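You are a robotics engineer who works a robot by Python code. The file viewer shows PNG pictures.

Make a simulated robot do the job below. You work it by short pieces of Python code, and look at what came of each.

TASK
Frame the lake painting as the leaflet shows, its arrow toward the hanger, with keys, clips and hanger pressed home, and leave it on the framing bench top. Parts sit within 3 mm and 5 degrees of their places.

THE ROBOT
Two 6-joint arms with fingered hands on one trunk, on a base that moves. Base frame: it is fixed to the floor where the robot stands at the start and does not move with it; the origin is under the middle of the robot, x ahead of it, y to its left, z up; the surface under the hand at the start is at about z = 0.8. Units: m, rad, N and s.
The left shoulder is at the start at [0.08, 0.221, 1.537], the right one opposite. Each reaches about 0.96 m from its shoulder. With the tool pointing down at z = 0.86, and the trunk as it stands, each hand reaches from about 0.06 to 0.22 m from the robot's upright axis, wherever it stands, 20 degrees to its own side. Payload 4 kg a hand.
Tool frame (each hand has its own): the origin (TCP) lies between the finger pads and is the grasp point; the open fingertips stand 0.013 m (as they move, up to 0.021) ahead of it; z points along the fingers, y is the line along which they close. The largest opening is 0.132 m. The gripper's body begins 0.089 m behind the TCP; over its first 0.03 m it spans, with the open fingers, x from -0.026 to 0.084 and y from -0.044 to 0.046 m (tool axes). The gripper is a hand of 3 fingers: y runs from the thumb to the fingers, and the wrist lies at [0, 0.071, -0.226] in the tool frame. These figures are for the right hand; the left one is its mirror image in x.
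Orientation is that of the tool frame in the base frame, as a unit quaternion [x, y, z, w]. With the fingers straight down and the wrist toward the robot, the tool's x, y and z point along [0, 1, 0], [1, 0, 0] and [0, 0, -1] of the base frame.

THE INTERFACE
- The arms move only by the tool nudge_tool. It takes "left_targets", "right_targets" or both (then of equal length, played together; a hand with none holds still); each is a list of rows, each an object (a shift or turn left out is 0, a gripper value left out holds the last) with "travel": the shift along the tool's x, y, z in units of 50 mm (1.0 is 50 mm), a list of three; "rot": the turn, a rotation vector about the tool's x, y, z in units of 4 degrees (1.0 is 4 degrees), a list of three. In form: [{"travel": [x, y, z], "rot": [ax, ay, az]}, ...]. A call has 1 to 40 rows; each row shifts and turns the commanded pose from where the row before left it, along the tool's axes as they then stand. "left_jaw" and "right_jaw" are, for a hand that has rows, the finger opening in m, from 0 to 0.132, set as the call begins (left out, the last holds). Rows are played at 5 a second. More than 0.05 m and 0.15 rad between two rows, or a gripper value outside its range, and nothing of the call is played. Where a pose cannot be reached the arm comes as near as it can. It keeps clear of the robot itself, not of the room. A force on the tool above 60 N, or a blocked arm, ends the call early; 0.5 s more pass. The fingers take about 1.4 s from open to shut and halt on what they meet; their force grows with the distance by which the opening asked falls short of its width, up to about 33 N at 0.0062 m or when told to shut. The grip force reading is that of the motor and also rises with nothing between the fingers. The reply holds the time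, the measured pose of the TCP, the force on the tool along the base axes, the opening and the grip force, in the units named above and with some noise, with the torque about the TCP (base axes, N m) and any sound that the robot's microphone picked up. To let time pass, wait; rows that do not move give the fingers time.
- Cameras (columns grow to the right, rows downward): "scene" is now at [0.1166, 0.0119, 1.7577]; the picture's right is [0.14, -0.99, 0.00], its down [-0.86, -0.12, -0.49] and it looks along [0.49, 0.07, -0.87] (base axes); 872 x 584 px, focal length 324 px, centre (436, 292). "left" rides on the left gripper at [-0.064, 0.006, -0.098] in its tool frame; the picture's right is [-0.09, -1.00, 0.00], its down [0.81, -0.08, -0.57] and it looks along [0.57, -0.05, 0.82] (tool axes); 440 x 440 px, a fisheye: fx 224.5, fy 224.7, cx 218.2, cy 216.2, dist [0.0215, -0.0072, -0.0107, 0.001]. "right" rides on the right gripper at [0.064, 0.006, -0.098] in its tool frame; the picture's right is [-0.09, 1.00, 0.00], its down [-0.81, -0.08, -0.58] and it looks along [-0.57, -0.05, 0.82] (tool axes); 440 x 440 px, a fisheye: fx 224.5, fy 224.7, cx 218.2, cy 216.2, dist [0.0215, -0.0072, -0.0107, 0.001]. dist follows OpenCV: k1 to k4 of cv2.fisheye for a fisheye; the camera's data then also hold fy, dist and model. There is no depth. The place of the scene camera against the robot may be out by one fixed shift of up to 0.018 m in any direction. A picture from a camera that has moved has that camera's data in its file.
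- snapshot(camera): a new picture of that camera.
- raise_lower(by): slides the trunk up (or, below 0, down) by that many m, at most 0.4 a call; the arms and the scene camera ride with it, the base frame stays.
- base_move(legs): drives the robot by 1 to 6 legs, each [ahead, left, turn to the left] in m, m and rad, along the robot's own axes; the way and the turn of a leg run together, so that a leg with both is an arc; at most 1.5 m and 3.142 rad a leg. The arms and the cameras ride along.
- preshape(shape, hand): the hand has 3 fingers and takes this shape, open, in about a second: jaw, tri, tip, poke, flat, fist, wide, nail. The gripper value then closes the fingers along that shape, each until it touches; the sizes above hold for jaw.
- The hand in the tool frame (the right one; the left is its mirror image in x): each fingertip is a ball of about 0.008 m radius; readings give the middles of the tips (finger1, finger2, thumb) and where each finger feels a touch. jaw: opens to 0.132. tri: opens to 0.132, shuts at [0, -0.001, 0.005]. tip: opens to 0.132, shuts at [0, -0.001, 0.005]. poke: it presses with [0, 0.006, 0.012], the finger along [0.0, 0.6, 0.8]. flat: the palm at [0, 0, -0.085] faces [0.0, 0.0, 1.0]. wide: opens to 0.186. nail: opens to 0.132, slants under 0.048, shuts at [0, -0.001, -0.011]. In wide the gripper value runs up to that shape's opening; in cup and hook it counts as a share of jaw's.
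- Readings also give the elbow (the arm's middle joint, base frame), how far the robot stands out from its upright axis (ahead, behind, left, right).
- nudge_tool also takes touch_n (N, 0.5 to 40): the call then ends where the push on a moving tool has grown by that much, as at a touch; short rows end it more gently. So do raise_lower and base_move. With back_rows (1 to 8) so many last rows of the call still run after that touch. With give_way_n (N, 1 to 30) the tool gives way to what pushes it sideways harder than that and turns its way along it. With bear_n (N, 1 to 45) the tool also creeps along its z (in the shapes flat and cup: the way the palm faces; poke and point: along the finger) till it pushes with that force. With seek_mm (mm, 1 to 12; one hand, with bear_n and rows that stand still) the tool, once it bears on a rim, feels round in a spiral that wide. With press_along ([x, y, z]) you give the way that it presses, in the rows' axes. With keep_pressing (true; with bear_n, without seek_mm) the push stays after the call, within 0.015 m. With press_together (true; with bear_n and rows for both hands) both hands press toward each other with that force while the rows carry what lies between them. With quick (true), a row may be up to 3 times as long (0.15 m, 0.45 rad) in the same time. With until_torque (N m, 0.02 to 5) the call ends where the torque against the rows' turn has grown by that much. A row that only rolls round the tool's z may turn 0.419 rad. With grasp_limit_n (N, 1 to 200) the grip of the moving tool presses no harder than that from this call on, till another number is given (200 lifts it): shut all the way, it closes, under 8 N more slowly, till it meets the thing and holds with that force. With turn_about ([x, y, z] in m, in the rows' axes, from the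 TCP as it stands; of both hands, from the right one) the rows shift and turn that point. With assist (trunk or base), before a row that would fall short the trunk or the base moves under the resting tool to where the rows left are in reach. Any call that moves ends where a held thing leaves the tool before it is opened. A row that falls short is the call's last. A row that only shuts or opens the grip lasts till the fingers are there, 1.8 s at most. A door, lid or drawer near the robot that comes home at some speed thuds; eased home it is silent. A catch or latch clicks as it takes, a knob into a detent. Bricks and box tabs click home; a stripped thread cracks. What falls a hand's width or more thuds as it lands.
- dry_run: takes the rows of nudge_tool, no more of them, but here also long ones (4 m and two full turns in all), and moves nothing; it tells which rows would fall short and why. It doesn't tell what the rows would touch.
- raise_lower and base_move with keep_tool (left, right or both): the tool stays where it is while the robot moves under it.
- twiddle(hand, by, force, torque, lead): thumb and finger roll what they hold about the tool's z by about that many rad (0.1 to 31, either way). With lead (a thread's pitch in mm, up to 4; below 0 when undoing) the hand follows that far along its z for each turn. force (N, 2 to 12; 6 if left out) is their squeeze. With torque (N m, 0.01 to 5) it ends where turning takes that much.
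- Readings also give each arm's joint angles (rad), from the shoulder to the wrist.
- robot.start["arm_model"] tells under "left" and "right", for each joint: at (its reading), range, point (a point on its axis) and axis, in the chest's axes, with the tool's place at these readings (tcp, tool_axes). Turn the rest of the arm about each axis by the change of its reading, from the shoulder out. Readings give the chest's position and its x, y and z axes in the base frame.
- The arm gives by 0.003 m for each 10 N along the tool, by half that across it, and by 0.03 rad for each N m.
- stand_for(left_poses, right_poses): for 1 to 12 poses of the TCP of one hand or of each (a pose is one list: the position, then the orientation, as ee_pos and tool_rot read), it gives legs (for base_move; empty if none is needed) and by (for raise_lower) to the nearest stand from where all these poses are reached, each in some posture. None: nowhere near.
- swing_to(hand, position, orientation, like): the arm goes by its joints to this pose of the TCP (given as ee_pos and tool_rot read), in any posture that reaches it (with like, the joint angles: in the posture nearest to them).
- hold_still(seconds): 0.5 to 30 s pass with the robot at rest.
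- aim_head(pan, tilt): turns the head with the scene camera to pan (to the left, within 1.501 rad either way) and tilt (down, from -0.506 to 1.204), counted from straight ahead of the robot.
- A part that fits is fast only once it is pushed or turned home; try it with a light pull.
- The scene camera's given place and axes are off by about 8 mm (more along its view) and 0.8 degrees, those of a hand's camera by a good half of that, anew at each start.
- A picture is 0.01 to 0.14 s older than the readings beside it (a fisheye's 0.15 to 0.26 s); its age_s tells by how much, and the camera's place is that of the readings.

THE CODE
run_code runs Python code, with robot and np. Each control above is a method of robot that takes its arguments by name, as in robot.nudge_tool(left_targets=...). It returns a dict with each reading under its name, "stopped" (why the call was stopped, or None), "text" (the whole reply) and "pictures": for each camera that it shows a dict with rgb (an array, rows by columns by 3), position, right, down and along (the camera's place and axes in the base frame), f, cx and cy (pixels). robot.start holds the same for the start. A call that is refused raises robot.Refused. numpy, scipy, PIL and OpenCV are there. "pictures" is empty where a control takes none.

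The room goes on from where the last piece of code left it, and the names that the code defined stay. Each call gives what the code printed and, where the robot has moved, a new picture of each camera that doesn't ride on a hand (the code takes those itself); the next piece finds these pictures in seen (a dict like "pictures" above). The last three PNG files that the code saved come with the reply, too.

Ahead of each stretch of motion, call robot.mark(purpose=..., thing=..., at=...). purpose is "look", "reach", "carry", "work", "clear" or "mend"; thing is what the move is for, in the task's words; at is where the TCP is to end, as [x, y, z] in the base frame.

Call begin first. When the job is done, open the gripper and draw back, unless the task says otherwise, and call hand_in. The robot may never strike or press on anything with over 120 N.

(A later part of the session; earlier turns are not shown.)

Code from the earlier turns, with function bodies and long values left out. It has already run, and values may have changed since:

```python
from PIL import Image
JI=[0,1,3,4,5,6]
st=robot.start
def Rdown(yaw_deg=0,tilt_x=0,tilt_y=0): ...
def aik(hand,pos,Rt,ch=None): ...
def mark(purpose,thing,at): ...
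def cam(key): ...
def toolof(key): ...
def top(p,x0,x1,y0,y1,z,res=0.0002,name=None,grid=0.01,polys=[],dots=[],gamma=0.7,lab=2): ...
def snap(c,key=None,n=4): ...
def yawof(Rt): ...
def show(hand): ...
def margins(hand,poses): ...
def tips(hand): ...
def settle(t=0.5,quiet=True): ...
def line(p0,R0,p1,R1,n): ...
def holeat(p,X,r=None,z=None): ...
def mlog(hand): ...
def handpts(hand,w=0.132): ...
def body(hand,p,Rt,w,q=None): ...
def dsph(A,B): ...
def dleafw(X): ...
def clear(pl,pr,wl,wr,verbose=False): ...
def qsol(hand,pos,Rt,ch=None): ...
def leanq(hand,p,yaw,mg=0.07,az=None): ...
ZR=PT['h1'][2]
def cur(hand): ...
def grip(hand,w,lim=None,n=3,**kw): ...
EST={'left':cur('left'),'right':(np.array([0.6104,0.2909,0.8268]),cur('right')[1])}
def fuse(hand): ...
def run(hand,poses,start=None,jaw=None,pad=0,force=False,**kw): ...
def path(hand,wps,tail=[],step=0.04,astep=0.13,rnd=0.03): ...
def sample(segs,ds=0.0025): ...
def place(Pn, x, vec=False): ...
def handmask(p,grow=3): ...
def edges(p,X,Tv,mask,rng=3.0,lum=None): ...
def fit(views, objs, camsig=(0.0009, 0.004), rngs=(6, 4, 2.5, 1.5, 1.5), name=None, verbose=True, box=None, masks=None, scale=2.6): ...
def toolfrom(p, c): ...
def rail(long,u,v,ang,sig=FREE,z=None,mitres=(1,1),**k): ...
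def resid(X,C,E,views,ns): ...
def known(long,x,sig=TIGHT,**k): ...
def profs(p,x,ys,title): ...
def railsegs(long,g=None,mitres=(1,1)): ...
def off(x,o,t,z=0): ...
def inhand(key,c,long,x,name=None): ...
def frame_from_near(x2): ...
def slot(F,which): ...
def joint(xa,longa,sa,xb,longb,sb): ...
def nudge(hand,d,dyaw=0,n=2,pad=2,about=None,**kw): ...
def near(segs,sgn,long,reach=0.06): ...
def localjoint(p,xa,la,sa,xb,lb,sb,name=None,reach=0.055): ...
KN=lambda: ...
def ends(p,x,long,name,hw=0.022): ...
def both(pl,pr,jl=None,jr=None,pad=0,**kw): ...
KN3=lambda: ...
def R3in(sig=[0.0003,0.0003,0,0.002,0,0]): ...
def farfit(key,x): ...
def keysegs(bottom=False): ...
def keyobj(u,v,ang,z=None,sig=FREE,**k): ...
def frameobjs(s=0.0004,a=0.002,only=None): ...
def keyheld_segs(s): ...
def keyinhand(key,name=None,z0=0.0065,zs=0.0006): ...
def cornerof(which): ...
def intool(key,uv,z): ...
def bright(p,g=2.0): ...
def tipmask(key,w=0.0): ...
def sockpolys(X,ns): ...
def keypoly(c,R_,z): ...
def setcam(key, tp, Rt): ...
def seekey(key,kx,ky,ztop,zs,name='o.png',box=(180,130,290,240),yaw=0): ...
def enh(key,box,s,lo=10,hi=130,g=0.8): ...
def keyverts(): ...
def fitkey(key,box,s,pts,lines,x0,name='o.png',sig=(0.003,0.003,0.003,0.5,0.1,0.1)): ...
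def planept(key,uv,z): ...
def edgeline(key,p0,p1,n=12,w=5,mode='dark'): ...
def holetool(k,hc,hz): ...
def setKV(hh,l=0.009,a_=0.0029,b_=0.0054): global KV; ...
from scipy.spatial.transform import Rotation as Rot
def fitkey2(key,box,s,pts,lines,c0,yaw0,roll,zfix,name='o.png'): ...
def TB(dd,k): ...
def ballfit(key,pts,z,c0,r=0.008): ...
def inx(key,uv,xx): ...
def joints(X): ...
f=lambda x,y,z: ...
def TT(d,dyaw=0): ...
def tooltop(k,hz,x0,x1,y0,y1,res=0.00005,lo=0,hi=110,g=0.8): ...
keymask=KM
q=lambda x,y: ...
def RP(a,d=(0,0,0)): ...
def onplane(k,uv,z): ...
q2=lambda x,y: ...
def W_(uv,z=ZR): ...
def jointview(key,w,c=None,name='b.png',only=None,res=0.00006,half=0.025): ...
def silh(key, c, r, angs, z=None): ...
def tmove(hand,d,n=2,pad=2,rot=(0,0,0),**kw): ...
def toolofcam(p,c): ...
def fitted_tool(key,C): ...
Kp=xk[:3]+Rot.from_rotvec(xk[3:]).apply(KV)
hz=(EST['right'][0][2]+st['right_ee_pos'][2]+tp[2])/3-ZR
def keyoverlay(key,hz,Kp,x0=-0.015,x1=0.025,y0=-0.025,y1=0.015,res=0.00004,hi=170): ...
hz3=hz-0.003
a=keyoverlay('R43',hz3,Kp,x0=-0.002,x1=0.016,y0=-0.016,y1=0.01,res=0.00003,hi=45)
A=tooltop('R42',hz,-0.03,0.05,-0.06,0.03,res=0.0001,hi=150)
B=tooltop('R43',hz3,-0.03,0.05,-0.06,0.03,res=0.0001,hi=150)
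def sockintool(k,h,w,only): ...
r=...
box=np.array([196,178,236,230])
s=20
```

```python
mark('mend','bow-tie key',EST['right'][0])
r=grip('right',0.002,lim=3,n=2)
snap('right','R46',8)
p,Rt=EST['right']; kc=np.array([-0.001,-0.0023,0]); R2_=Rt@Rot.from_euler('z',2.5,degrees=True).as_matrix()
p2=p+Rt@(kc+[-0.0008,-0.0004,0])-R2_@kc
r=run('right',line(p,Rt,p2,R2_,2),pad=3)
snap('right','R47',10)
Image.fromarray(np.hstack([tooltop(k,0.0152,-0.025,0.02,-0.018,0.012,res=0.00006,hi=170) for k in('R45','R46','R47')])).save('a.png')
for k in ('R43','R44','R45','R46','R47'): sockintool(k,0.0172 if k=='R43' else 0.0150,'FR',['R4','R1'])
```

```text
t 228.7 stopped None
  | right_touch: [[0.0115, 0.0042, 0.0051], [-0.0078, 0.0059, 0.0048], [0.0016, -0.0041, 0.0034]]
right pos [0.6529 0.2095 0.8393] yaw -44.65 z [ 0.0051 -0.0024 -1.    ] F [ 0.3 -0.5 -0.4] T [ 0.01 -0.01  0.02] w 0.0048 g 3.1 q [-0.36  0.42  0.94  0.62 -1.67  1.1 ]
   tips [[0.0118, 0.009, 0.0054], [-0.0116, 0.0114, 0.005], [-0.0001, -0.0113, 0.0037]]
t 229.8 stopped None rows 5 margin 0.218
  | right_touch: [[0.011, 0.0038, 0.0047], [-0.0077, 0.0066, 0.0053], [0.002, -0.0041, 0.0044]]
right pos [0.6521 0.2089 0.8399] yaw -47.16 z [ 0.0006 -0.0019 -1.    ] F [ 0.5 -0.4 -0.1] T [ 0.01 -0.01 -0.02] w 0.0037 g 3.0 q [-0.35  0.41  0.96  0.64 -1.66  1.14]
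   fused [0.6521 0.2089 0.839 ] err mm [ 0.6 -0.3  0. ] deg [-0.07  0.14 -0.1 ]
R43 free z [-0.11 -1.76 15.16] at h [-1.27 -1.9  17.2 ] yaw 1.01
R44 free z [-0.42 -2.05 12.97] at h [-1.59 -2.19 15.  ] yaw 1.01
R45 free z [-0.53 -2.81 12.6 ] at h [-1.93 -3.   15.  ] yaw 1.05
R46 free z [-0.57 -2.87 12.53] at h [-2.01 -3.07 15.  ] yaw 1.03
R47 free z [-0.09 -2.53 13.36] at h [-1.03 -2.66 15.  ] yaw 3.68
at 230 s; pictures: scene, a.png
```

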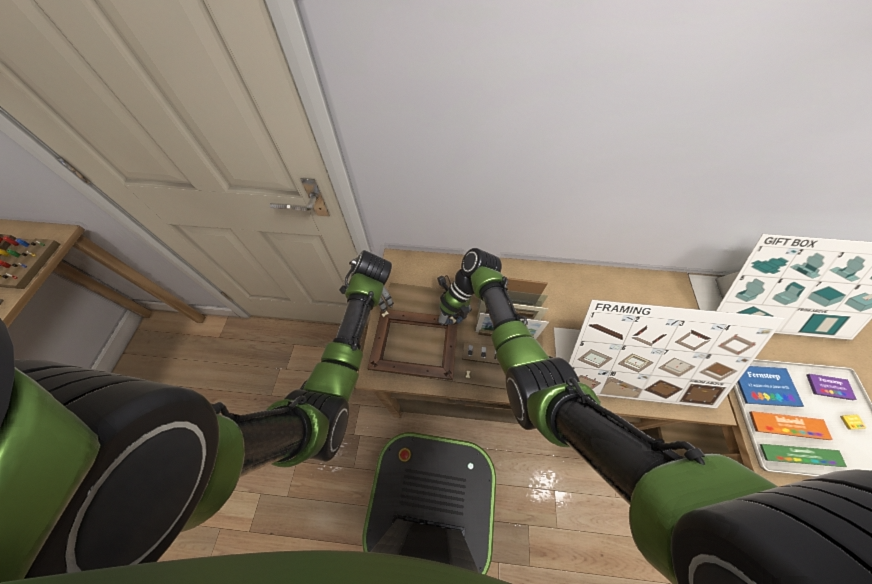

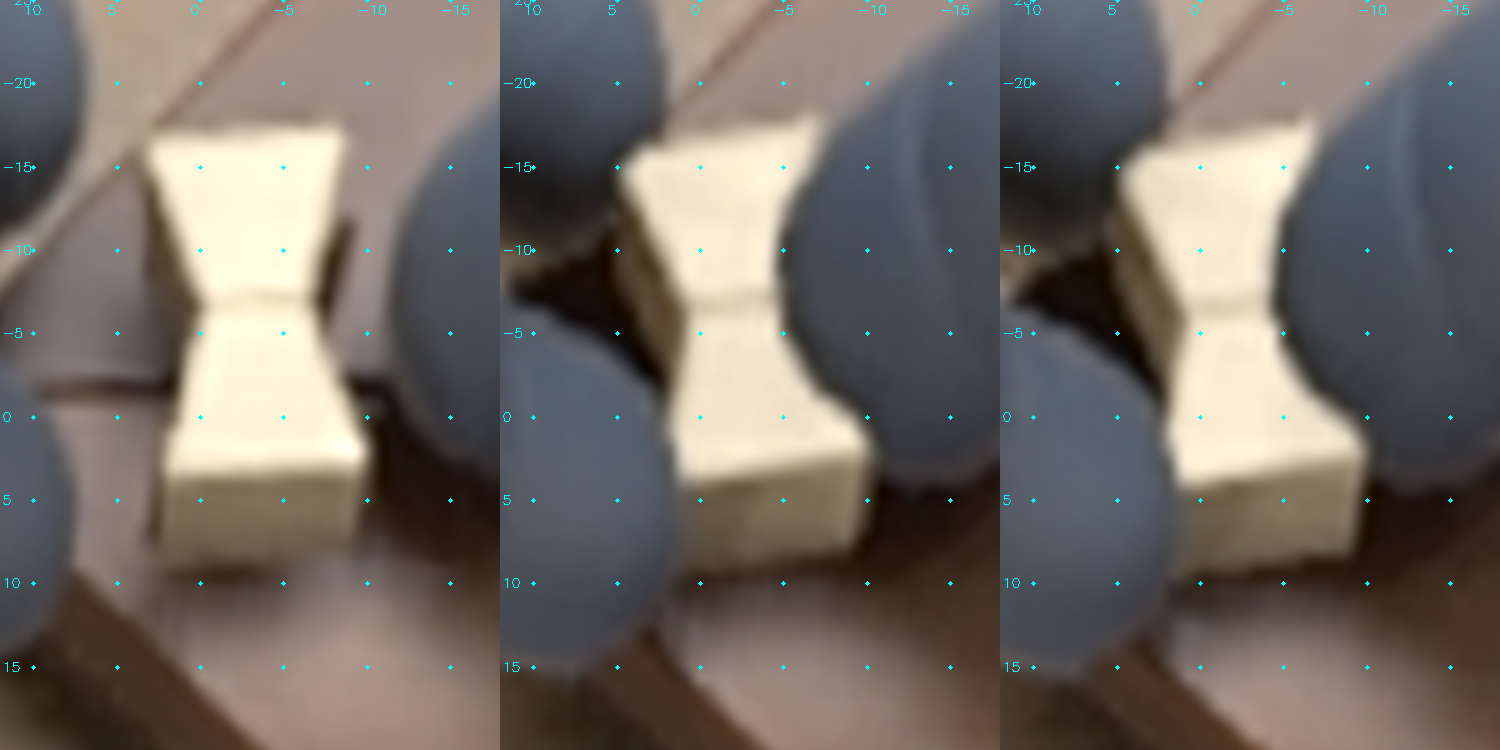

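```python
p,Rt=EST['right']; kc=np.array([-0.0002,-0.00225,0]); R2_=Rt@Rot.from_euler('z',4.5,degrees=True).as_matrix()
p2=p+Rt@(kc+[-0.0009,-0.0004,0])-R2_@kc
r=run('right',line(p,Rt,p2,R2_,2),pad=3)
snap('right','R48',12)
Image.fromarray(np.hstack([tooltop(k,0.0152,-0.025,0.02,-0.018,0.012,res=0.00005,hi=170) for k in('R47','R48')])).save('a.png')
sockintool('R48',0.0155,'FR',['R4','R1'])
```

```text
t 230.9 stopped None rows 5 margin 0.235
  | right_touch: [[0.0108, 0.0048, 0.0048], [-0.0071, 0.0063, 0.0054], [0.0011, -0.0047, 0.0028]]
right pos [0.6503 0.209  0.8394] yaw -51.42 z [ 0.0069 -0.0022 -1.    ] F [-0.2 -0.4  0.1] T [ 0.    0.   -0.01] w 0.0037 g 3.2 q [-0.35  0.38  1.    0.65 -1.62  1.2 ]
   fused [0.6502 0.2087 0.839 ] err mm [-0.3 -0.1  0. ] deg [-0.11 -0.29  0.23]
R48 free z [ 0.33 -1.2  14.2 ] at h [-0.41 -1.28 15.5 ] yaw 7.88
at 231 s; pictures: scene, a.png
```

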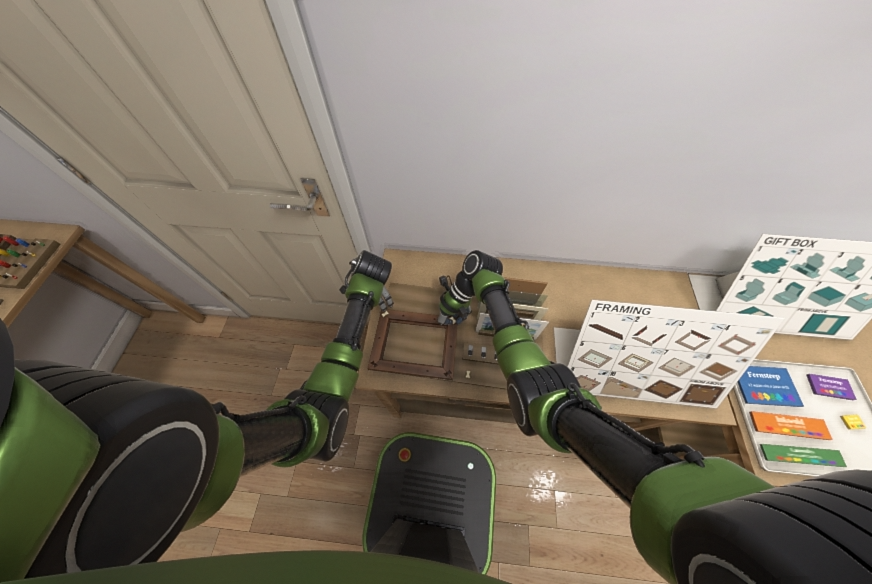

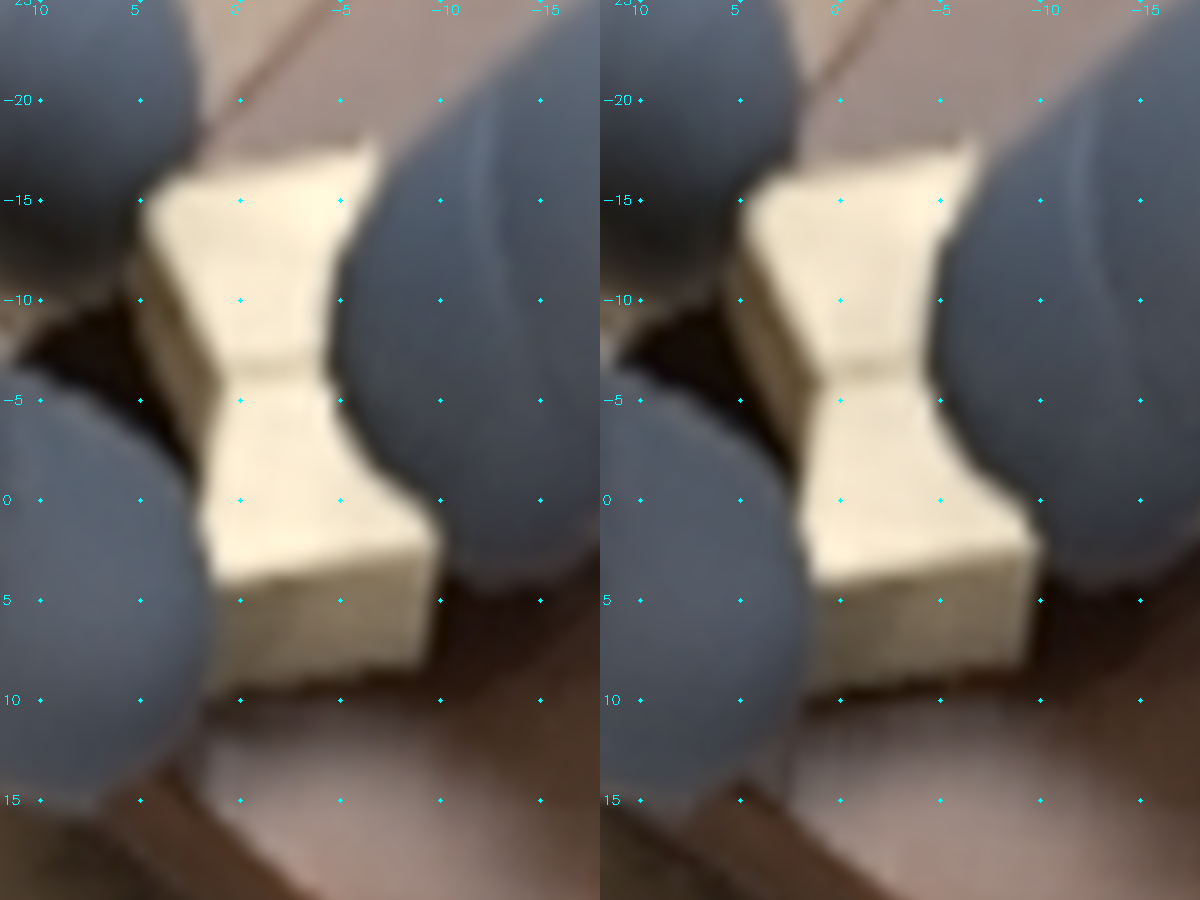

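```python
r=tmove('right',(-0.5,0.45,0.7),n=1,pad=4)
snap('right','R49',12)
Image.fromarray(np.hstack([tooltop(k,0.0152,-0.025,0.02,-0.018,0.012,res=0.00005,hi=170) for k in('R48','R49')])).save('a.png')
sockintool('R49',0.0155,'FR',['R4','R1']); print(st['right_mean force'])
```

```text
t 232.0 stopped None rows 5 margin 0.25
  | right_touch: [[0.0109, 0.0043, 0.0051], [-0.0074, 0.0054, 0.0046], [0.0012, -0.0059, 0.0077]]
right pos [0.6504 0.2074 0.8387] yaw -51.42 z [ 0.0069 -0.0022 -1.    ] F [0.3 0.9 1.6] T [0.02 0.01 0.01] w 0.0037 g 2.9 q [-0.35  0.38  1.    0.65 -1.62  1.2 ]
   fused [0.6503 0.2077 0.8376] err mm [-0.1 -0.4 -0.6] deg [0.08 0.05 0.  ]
R49 free z [ 0.77 -1.65 13.65] at h [-0.28 -1.78 15.5 ] yaw 7.89
[-0.13, 0.23, 1.1]
at 232 s; pictures: scene, a.png
```

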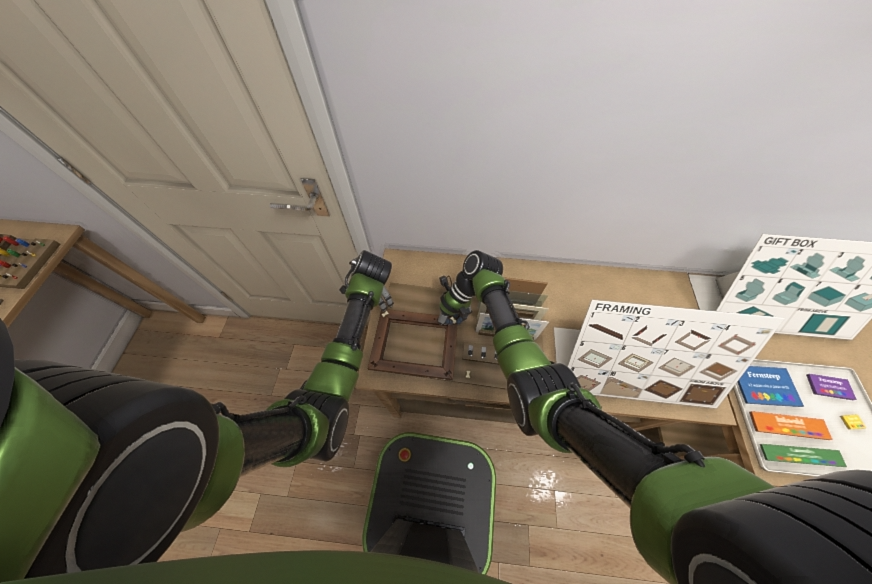

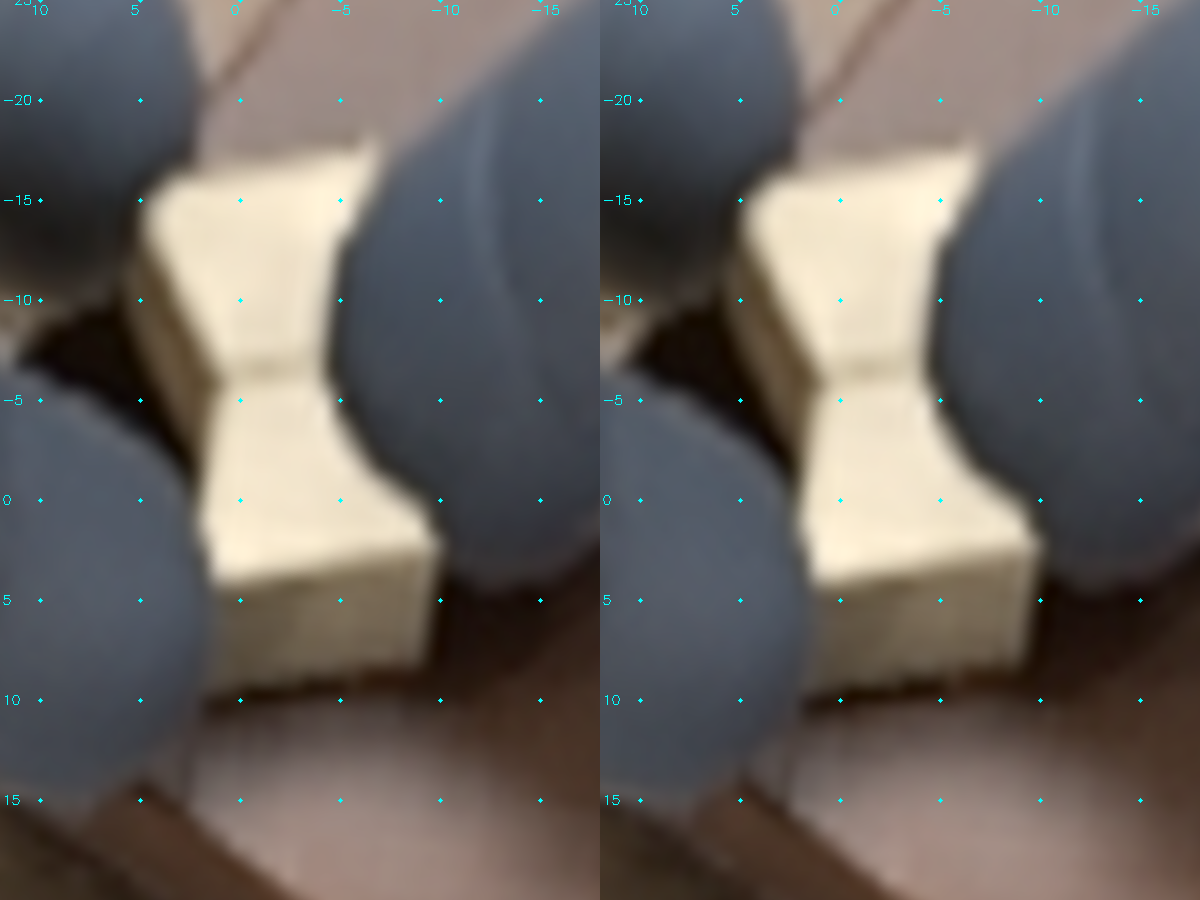

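```python
r=grip('right',0.012,n=3)
snap('right','R50',16)
Image.fromarray(np.hstack([tooltop(k,0.0152,-0.025,0.02,-0.018,0.012,res=0.00005,hi=170) for k in('R49','R50')])).save('a.png')
sockintool('R50',0.0155,'FR',['R4','R1']); print(st['right_mean force'])
```

```text
t 233.8 stopped None
  | right_touch: [-, -, [-0.0012, -0.0153, 0.0149]]
right pos [0.6502 0.2073 0.8389] yaw -51.42 z [ 0.0069 -0.0022 -1.    ] F [0.5 0.6 1.8] T [0.01 0.02 0.01] w 0.0103 g 0.1 q [-0.35  0.38  1.    0.65 -1.62  1.2 ]
   tips [[0.0121, 0.0137, 0.0056], [-0.0115, 0.0138, 0.007], [-0.0003, -0.0148, 0.0053]]
R50 free z [ 1.05 -1.99 13.49] at h [-0.08 -2.13 15.5 ] yaw 7.94
[0.19, 0.06, 0.76]
at 234 s; pictures: scene, a.png
```

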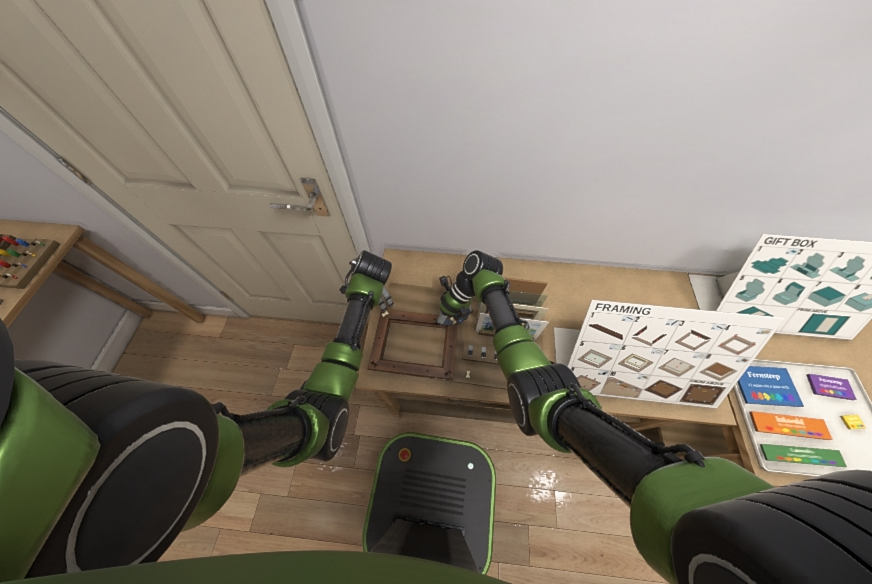

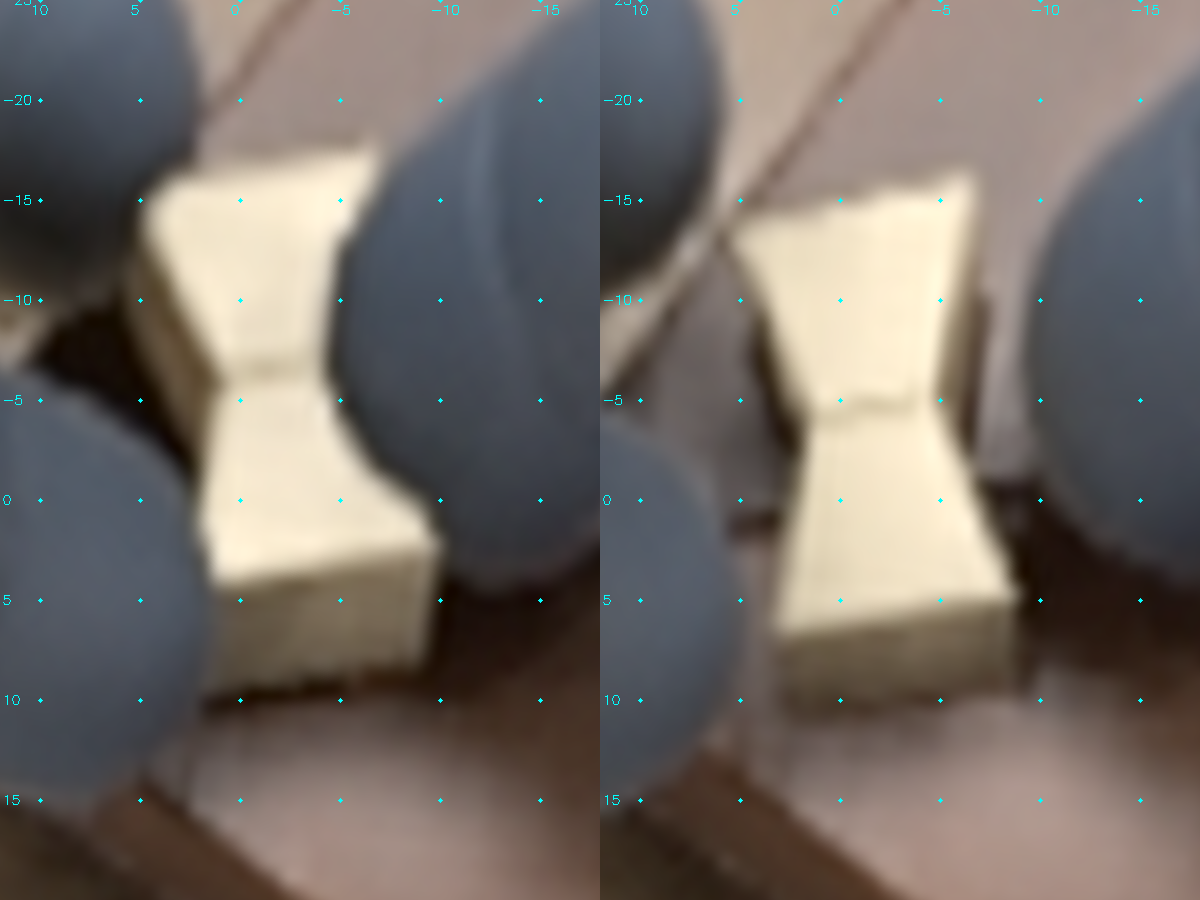

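```python
p,Rt=EST['right']
mark('work','bow-tie key',p+Rt@[0.0006,0.0131,0])
poses=[(p+Rt@np.array(d)*1e-3,Rt) for d in ((0,0,-6),(0.2,3,-10.5),(0.6,13.1,-10.5))]
r=run('right',poses,pad=0)
r=tmove('right',(0,0,10),n=3,pad=1,touch_n=3)
snap('right','R51',10)
Image.fromarray(tooltop('R51',0.0152,-0.025,0.02,-0.032,0.005,res=0.00005,hi=170)).save('a.png')
sockintool('R51',0.016,'FR',['R4','R1'])
```

```text
t 234.8 stopped None rows 3 margin 0.263
right pos [0.6572 0.1988 0.8496] yaw -51.42 z [ 0.0069 -0.0022 -1.    ] F [-0.7  0.4 -1.2] T [-0.03 -0.03 -0.02] w 0.0119 g 0.1 q [-0.33  0.39  1.03  0.65 -1.66  1.2 ]
   fused [0.6574 0.198  0.8485] err mm [-1.5 -0.2 -0.3] deg [ 0.04 -0.02  0.01]
t 235.8 stopped None rows 4 margin 0.234
  | right_touch: [-, -, [0.0041, -0.0173, 0.0151]]
right pos [0.6588 0.1981 0.8397] yaw -51.42 z [ 0.0069 -0.0022 -1.    ] F [-0.5  0.5  1.8] T [-0.01  0.03  0.02] w 0.0121 g 0.0 q [-0.33  0.4   0.97  0.65 -1.63  1.18]
   fused [0.6586 0.1976 0.839 ] err mm [-0.3 -0.6  0.2] deg [-0.06  0.   -0.01]
R51 free z [  1.05 -13.43  13.46] at h [ -0.39 -13.87  16.  ] yaw 7.94
at 236 s; pictures: scene, a.png
```

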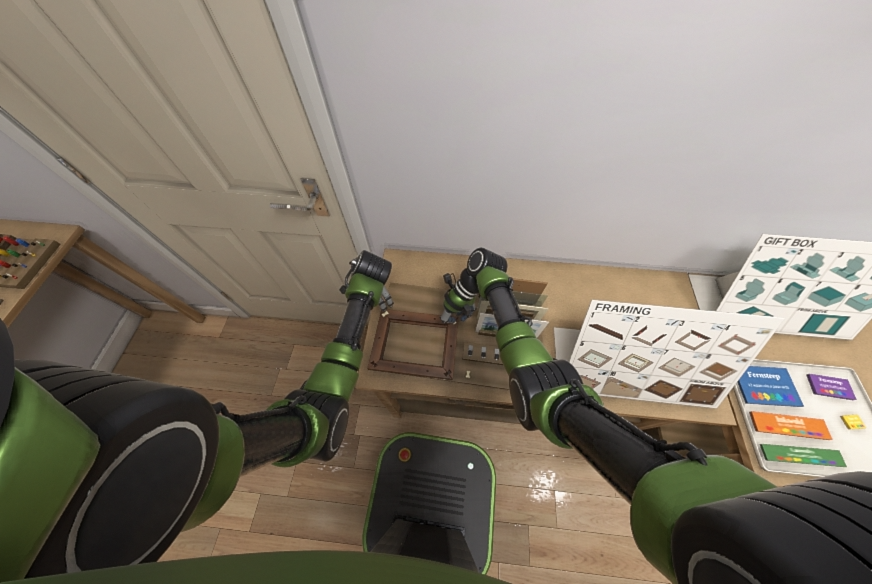

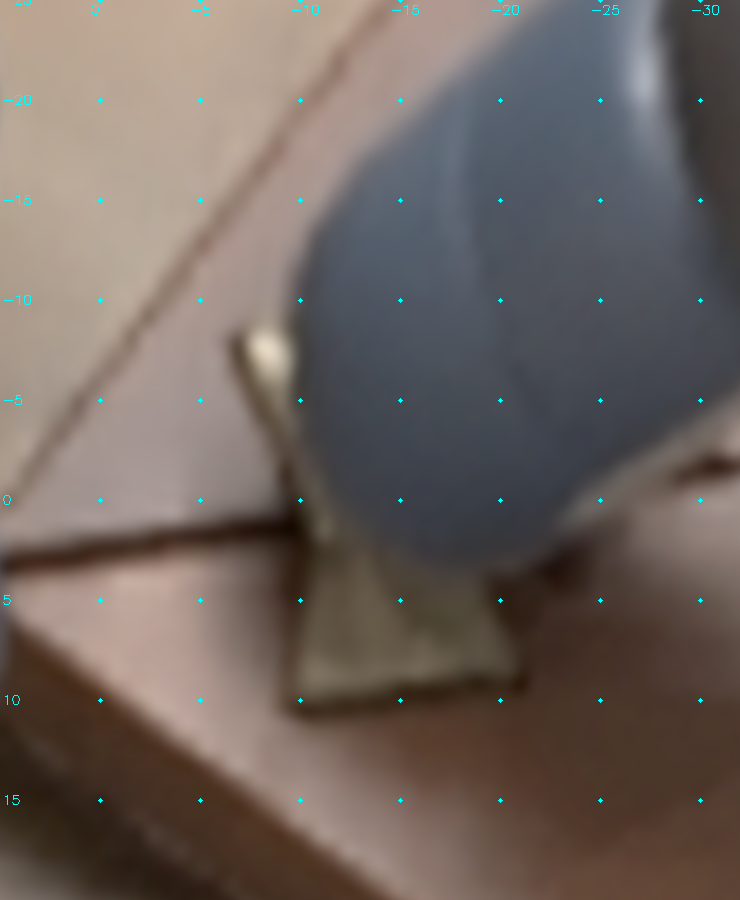

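```python
r=tmove('right',(0.3,2.8,-1.0),n=1,pad=0)
r=run('right',[EST['right']]*9,bear_n=25)
snap('right','R52',6)
Image.fromarray(tooltop('R52',0.0145,-0.025,0.02,-0.035,0.005,res=0.00005,hi=170)).save('a.png')
print(tips('right'))
```

```text
t 236.7 stopped None rows 1 margin 0.231
  | right_touch: [-, -, [-0.0012, -0.0169, 0.0142]]
right pos [0.6608 0.1957 0.8413] yaw -51.42 z [ 0.0069 -0.0022 -1.    ] F [ 0.1  0.4 -0.1] T [ 0.    0.02 -0.03] w 0.0104 g 0.0 q [-0.32  0.4   0.97  0.65 -1.63  1.17]
   fused [0.6609 0.196  0.8403] err mm [ 0.1 -0.2  0.4] deg [-0.01  0.02  0.01]
t 239.1 stopped None rows 9 margin 0.231
  | right_touch: [-, -, [-0.0006, -0.0155, 0.0151]]
  | heard: snap
right pos [0.6623 0.1979 0.838 ] yaw -51.42 z [ 0.0036  0.0093 -0.9999] F [-2.6 -0.4 24.4] T [0.28 0.27 0.01] w 0.0088 g 0.2 q [-0.32  0.42  0.93  0.65 -1.62  1.15]
   fused [0.6624 0.1971 0.8383] err mm [ 1.5  1.  -1.6] deg [0.74 0.14 0.07]
[[ 0.0121  0.0137  0.0056]
 [-0.0115  0.0138  0.007 ]
 [-0.0005 -0.0139  0.0048]]
at 239 s; pictures: scene, a.png
```

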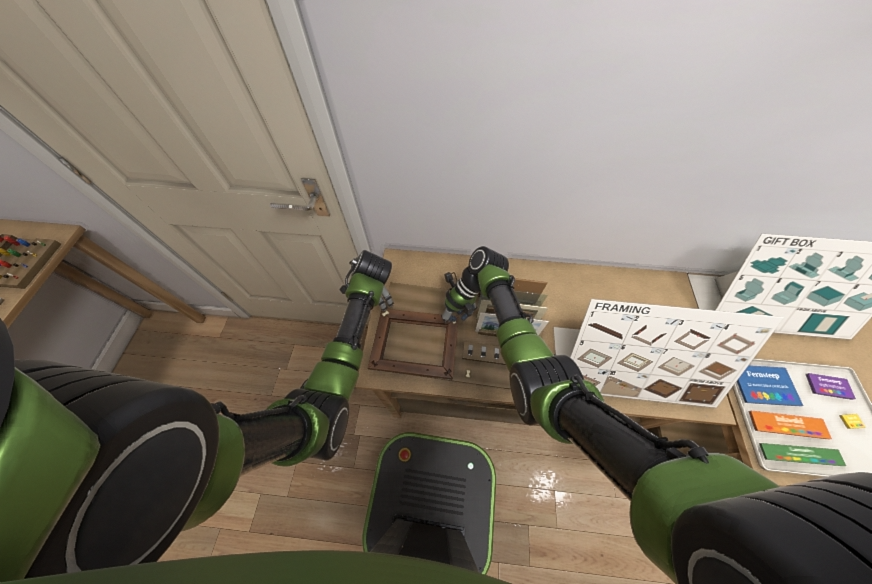

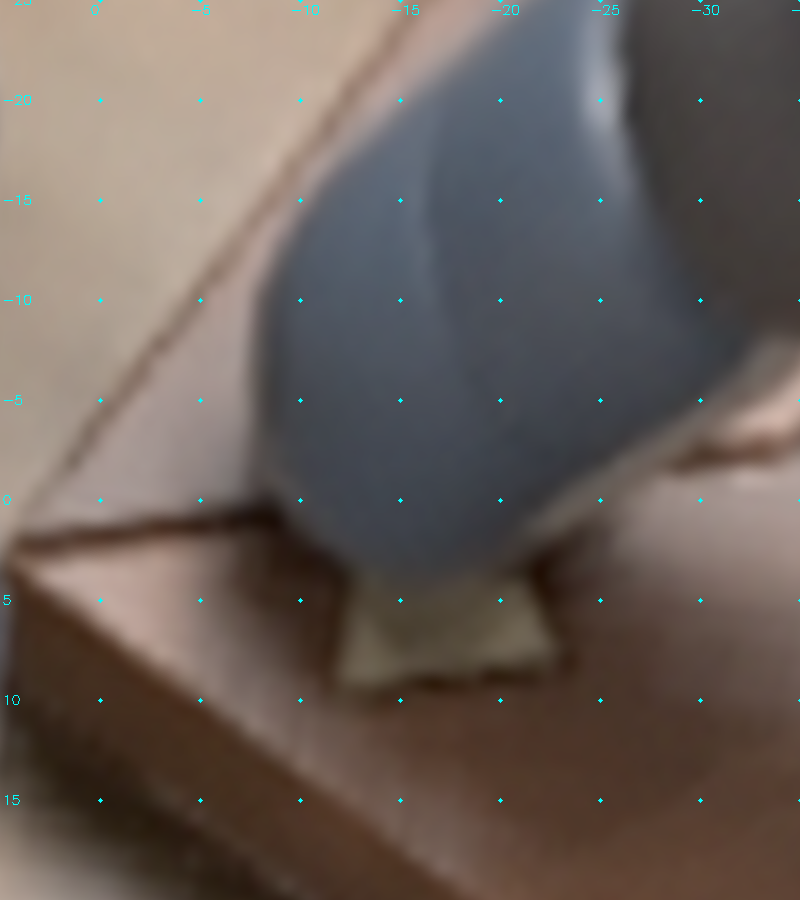

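```python
def unload(hand,dzs=(0.004,0.005),extra=[],pad=0,**kw):
    p,Rt=EST[hand]
    rows=[{'travel':[float(x) for x in Rt.T@np.array([0,0,dz])/0.05]} for dz in dzs]
    return rows
p,Rt=EST['right']; give=0.0075
EST['right']=(p-[0,0,give],Rt)
poses=[(p-[0,0,give-0.005],Rt),(p+[0,0,0.003],Rt),(p+[-0.002,0.003,0.018],Rt)]
e=EST['right']; EST['right']=poses[-1]
poses+=path('right',[(np.array([0.63,0.235,0.885]),Rdown(-70)),(np.array([0.56,0.24,0.89]),Rdown(-90))],rnd=0.05)
EST['right']=e
o=clear([EST['left']]*len(poses),poses,0.1,0.012,verbose=True); print(len(poses),margins('right',poses))
if o[0]>0.02 and o[2]>0.002:
    mark('clear','bow-tie key',poses[-1][0])
    r=run('right',poses,pad=3)
    snap('right','R53',10); snap('left','L72',6)
    Image.fromarray(cam('R53')['rgb']).resize((880,880),Image.LANCZOS).save('a.png')
    X,C,E=fit(['R53'],frameobjs(0.0012,0.01),masks={'R53':tipmask('R53')},name='b.png',scale=2.4); joints(X)
```

```text
[0.694 0.45  0.866] [0.662 0.197 0.836] [0.131 0.233 0.001 0.162 0.853 0.823]
[0.694 0.45  0.866] [0.662 0.197 0.841] [0.13  0.233 0.001 0.162 0.853 0.828]
[0.694 0.45  0.866] [0.66  0.2   0.856] [0.122 0.233 0.004 0.166 0.853 0.843]
[0.694 0.45  0.866] [0.65  0.212 0.866] [0.107 0.233 0.014 0.176 0.853 0.853]
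[0.694 0.45  0.866] [0.639 0.224 0.876] [0.092 0.233 0.025 0.184 0.853 0.863]
[0.694 0.45  0.866] [0.624 0.232 0.883] [0.082 0.233 0.032 0.19  0.853 0.87 ]
[0.694 0.45  0.866] [0.605 0.237 0.887] [0.079 0.233 0.04  0.194 0.853 0.874]
[0.694 0.45  0.866] [0.583 0.238 0.888] [0.081 0.233 0.046 0.2   0.853 0.875]
[0.694 0.45  0.866] [0.56 0.24 0.89] [0.086 0.233 0.06  0.209 0.853 0.877]
clear: arms 0.079 sheetsL 0.233 sheetsR 0.001 leaflet 0.162 lowL 0.853 lowR 0.823
9 (0.193, 0.15)
at 239 s; pictures: none, as the robot has not moved
```

```python
mark('clear','bow-tie key',poses[-1][0])
r=run('right',poses,pad=3)
snap('right','R53',10); snap('left','L72',6)
Image.fromarray(cam('R53')['rgb']).resize((880,880),Image.LANCZOS).save('a.png')
X,C,E=fit(['R53'],frameobjs(0.0012,0.01),masks={'R53':tipmask('R53')},name='b.png',scale=2.4); joints(X)
```

```text
t 241.6 stopped None rows 12 margin 0.193
right pos [0.558 0.24  0.886] yaw -90.18 z [-0.0027 -0.0119 -0.9999] F [ 0.6 -0.1  0.5] T [ 0.02  0.01 -0.02] w 0.0116 g 0.0 q [-0.52  0.02  1.62  0.6  -1.31  2.03]
   fused [0.5585 0.2404 0.8859] err mm [-1.5  0.4 -4.1] deg [-0.74  0.15 -0.26]
 cam R53 d mm [-0.66 -0.38  0.08] deg [ 0.09 -0.01 -0.27]
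  R1 [0.5743 0.2073 0.8238] yaw -88.39  n 106 mad 0.41
  R2 [0.4923 0.3115 0.8238] yaw 180.72  n 107 mad 0.19
  R3 [0.5692 0.4181 0.8238] yaw 90.64  n 157 mad 0.21
  R4 [0.6516 0.3146 0.8238] yaw 1.37  n 206 mad 0.21
NL [0.491  0.4158] d [-1.56  1.  ] gap -0.38 slide -1.81 ang -0.08
NR [0.4949 0.2068] d [ 1.   -1.62] gap 1.84 slide -0.46 ang 0.89
FR [0.6532 0.2105] d [0.07 0.32] gap 0.29 slide 0.17 ang -0.23
FL [0.6482 0.4183] d [0.2  0.33] gap -0.08 slide -0.38 ang 0.73
at 242 s; pictures: scene, a.png, b.png
```

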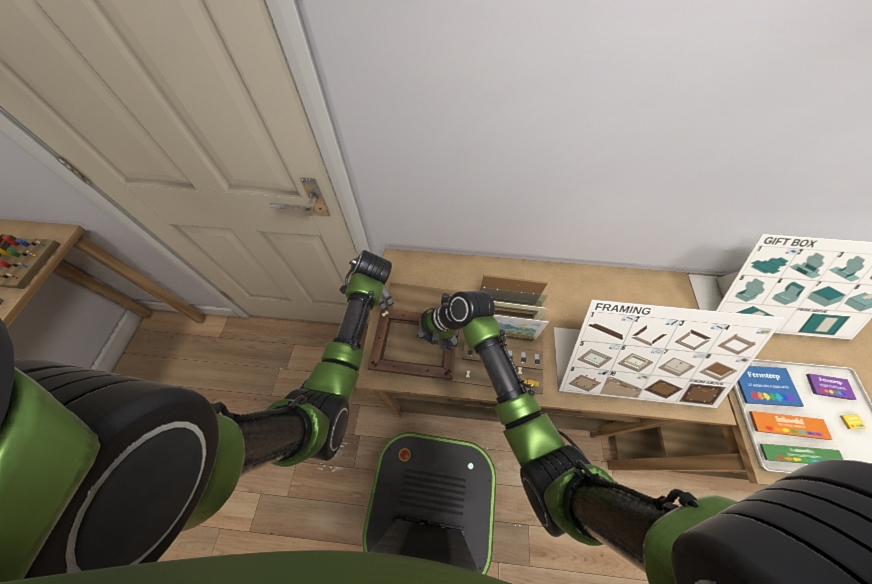

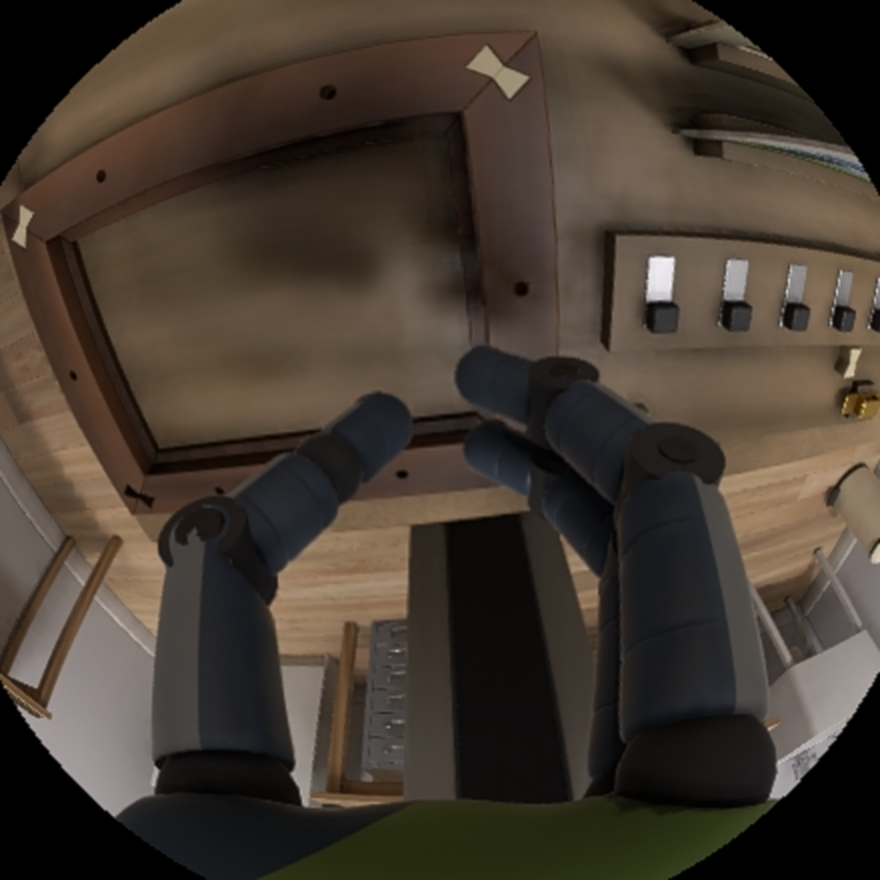

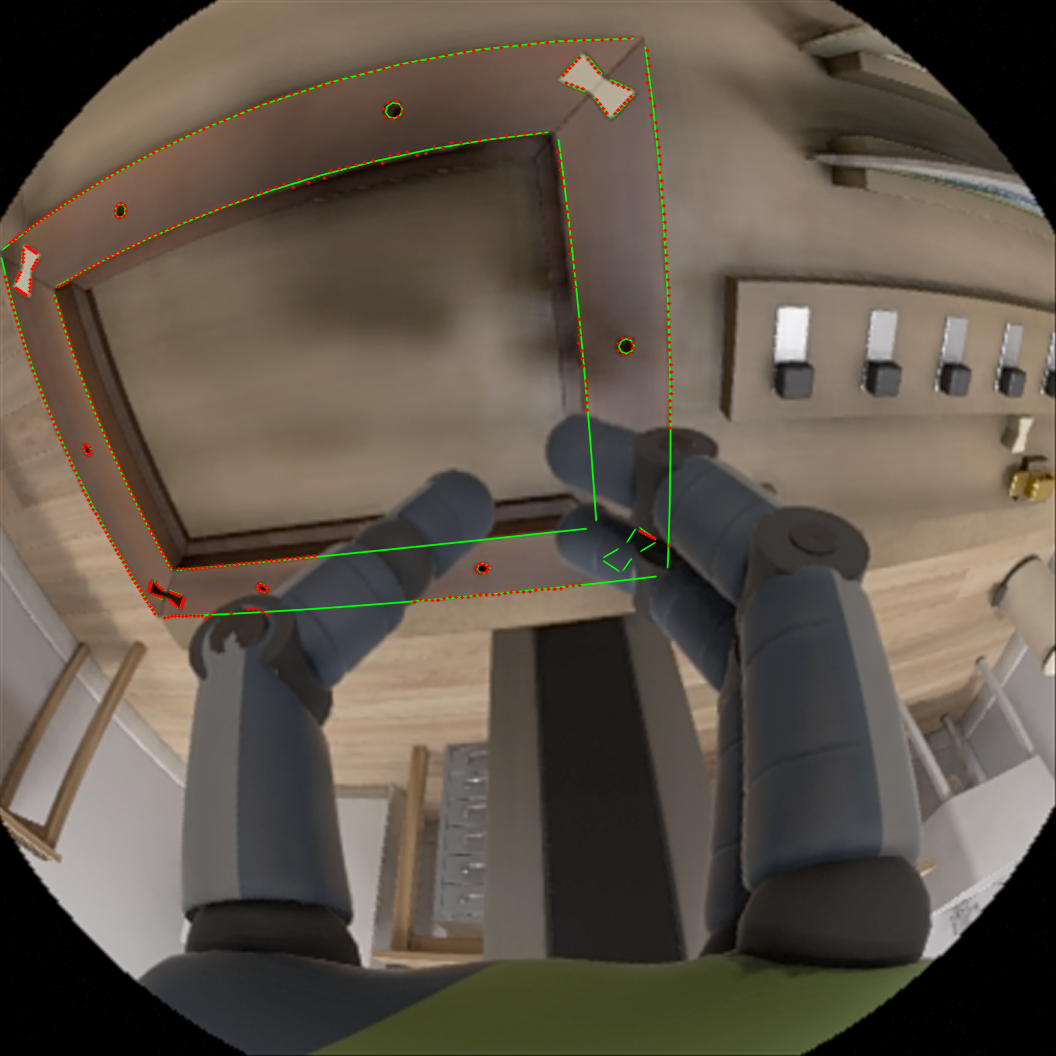

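```python
for hand,pos,yaw in [('right',(0.4949,0.2068,0.84),-134),('right',(0.4949,0.2068,0.865),-134),('right',(0.4949,0.2068,0.84),-127),('right',(0.491,0.416,0.84),-44),('right',(0.491,0.416,0.87),-44),('left',(0.491,0.416,0.84),-44),('left',(0.4949,0.2068,0.84),-134),('left',(0.4923,0.35,0.8265),-179),('left',(0.4923,0.31,0.8265),-179),('left',(0.4995,0.149,0.8228),-90),('right',(0.5307,0.005,0.8228),-90)]:
    print(hand,pos,yaw,[(round(m,2),q[JI].round(2)) for m,q in aik(hand,np.array(pos),Rdown(yaw))])
a=top(C['R53'],0.466,0.516,0.39,0.44,ZR,res=0.00008,gamma=0.6); b=top(C['R53'],0.628,0.678,0.185,0.235,ZR,res=0.00008,gamma=0.6)
Image.fromarray(np.hstack([a,b])).save('a.png')
X2,C2,E2=fit(['L72'],frameobjs(0.0012,0.01,only=['R3','R4']),name='b.png',scale=2.4)
```

```text
right (0.4949, 0.2068, 0.84) -134 [(np.float64(-0.14), array([-0.65, -0.23,  1.73, -3.  ,  0.81, -0.21])), (np.float64(0.08), array([-0.65, -0.23,  1.73,  0.14, -0.81,  2.93]))]
right (0.4949, 0.2068, 0.865) -134 [(np.float64(-0.15), array([-0.65, -0.24,  1.81, -3.01,  0.88, -0.2 ])), (np.float64(0.06), array([-0.65, -0.24,  1.81,  0.13, -0.88,  2.94]))]
right (0.4949, 0.2068, 0.84) -127 [(np.float64(-0.02), array([-0.62, -0.23,  1.72, -2.88,  0.84, -0.42])), (np.float64(0.28), array([-0.62, -0.23,  1.72,  0.26, -0.84,  2.73]))]
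right (0.491, 0.416, 0.84) -44 [(np.float64(0.26), array([-0.87,  0.39,  0.98, -2.43,  1.38, -1.65])), (np.float64(0.26), array([-0.87,  0.39,  0.98,  0.71, -1.38,  1.49]))]
right (0.491, 0.416, 0.87) -44 [(np.float64(0.36), array([-0.87,  0.36,  1.11, -2.44,  1.46, -1.58])), (np.float64(0.36), array([-0.87,  0.36,  1.11,  0.7 , -1.46,  1.56]))]
left (0.491, 0.416, 0.84) -44 [(np.float64(-0.07), array([-0.17, -0.12,  1.63,  2.72,  2.07,  2.45])), (np.float64(-0.07), array([-0.17, -0.12,  1.63, -0.42, -2.07, -0.69]))]
left (0.4949, 0.2068, 0.84) -134 [(np.float64(0.41), array([-0.86, -0.07,  1.57,  2.45,  1.58,  1.68])), (np.float64(0.43), array([-0.86, -0.07,  1.57, -0.69, -1.58, -1.46]))]
left (0.4923, 0.35, 0.8265) -179 [(np.float64(0.05), array([-0.34, -0.41,  1.82,  2.81,  0.78,  0.52])), (np.float64(0.39), array([-0.34, -0.41,  1.82, -0.33, -0.78, -2.62]))]
left (0.4923, 0.31, 0.8265) -179 [(np.float64(0.16), array([-0.51, -0.36,  1.79,  2.7 ,  0.85,  0.72])), (np.float64(0.58), array([-0.51, -0.36,  1.79, -0.44, -0.85, -2.42]))]
left (0.4995, 0.149, 0.8228) -90 [(np.float64(0.07), array([-0.88,  0.21,  1.19,  2.69,  1.94,  2.41])), (np.float64(0.07), array([-0.88,  0.21,  1.19, -0.45, -1.94, -0.74]))]
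right (0.5307, 0.005, 0.8228) -90 [(np.float64(0.41), array([ 0.15, -0.14,  1.6 , -2.45,  1.58, -1.76])), (np.float64(0.43), array([ 0.15, -0.14,  1.6 ,  0.69, -1.58,  1.38]))]
 cam L72 d mm [0.95 0.16 1.07] deg [-0.24 -0.09 -0.05]
  R3 [0.5683 0.4178 0.8238] yaw 90.66  n 99 mad 0.18
  R4 [0.6516 0.3137 0.8238] yaw 1.64  n 46 mad 0.14
at 242 s; pictures: a.png, b.png
```

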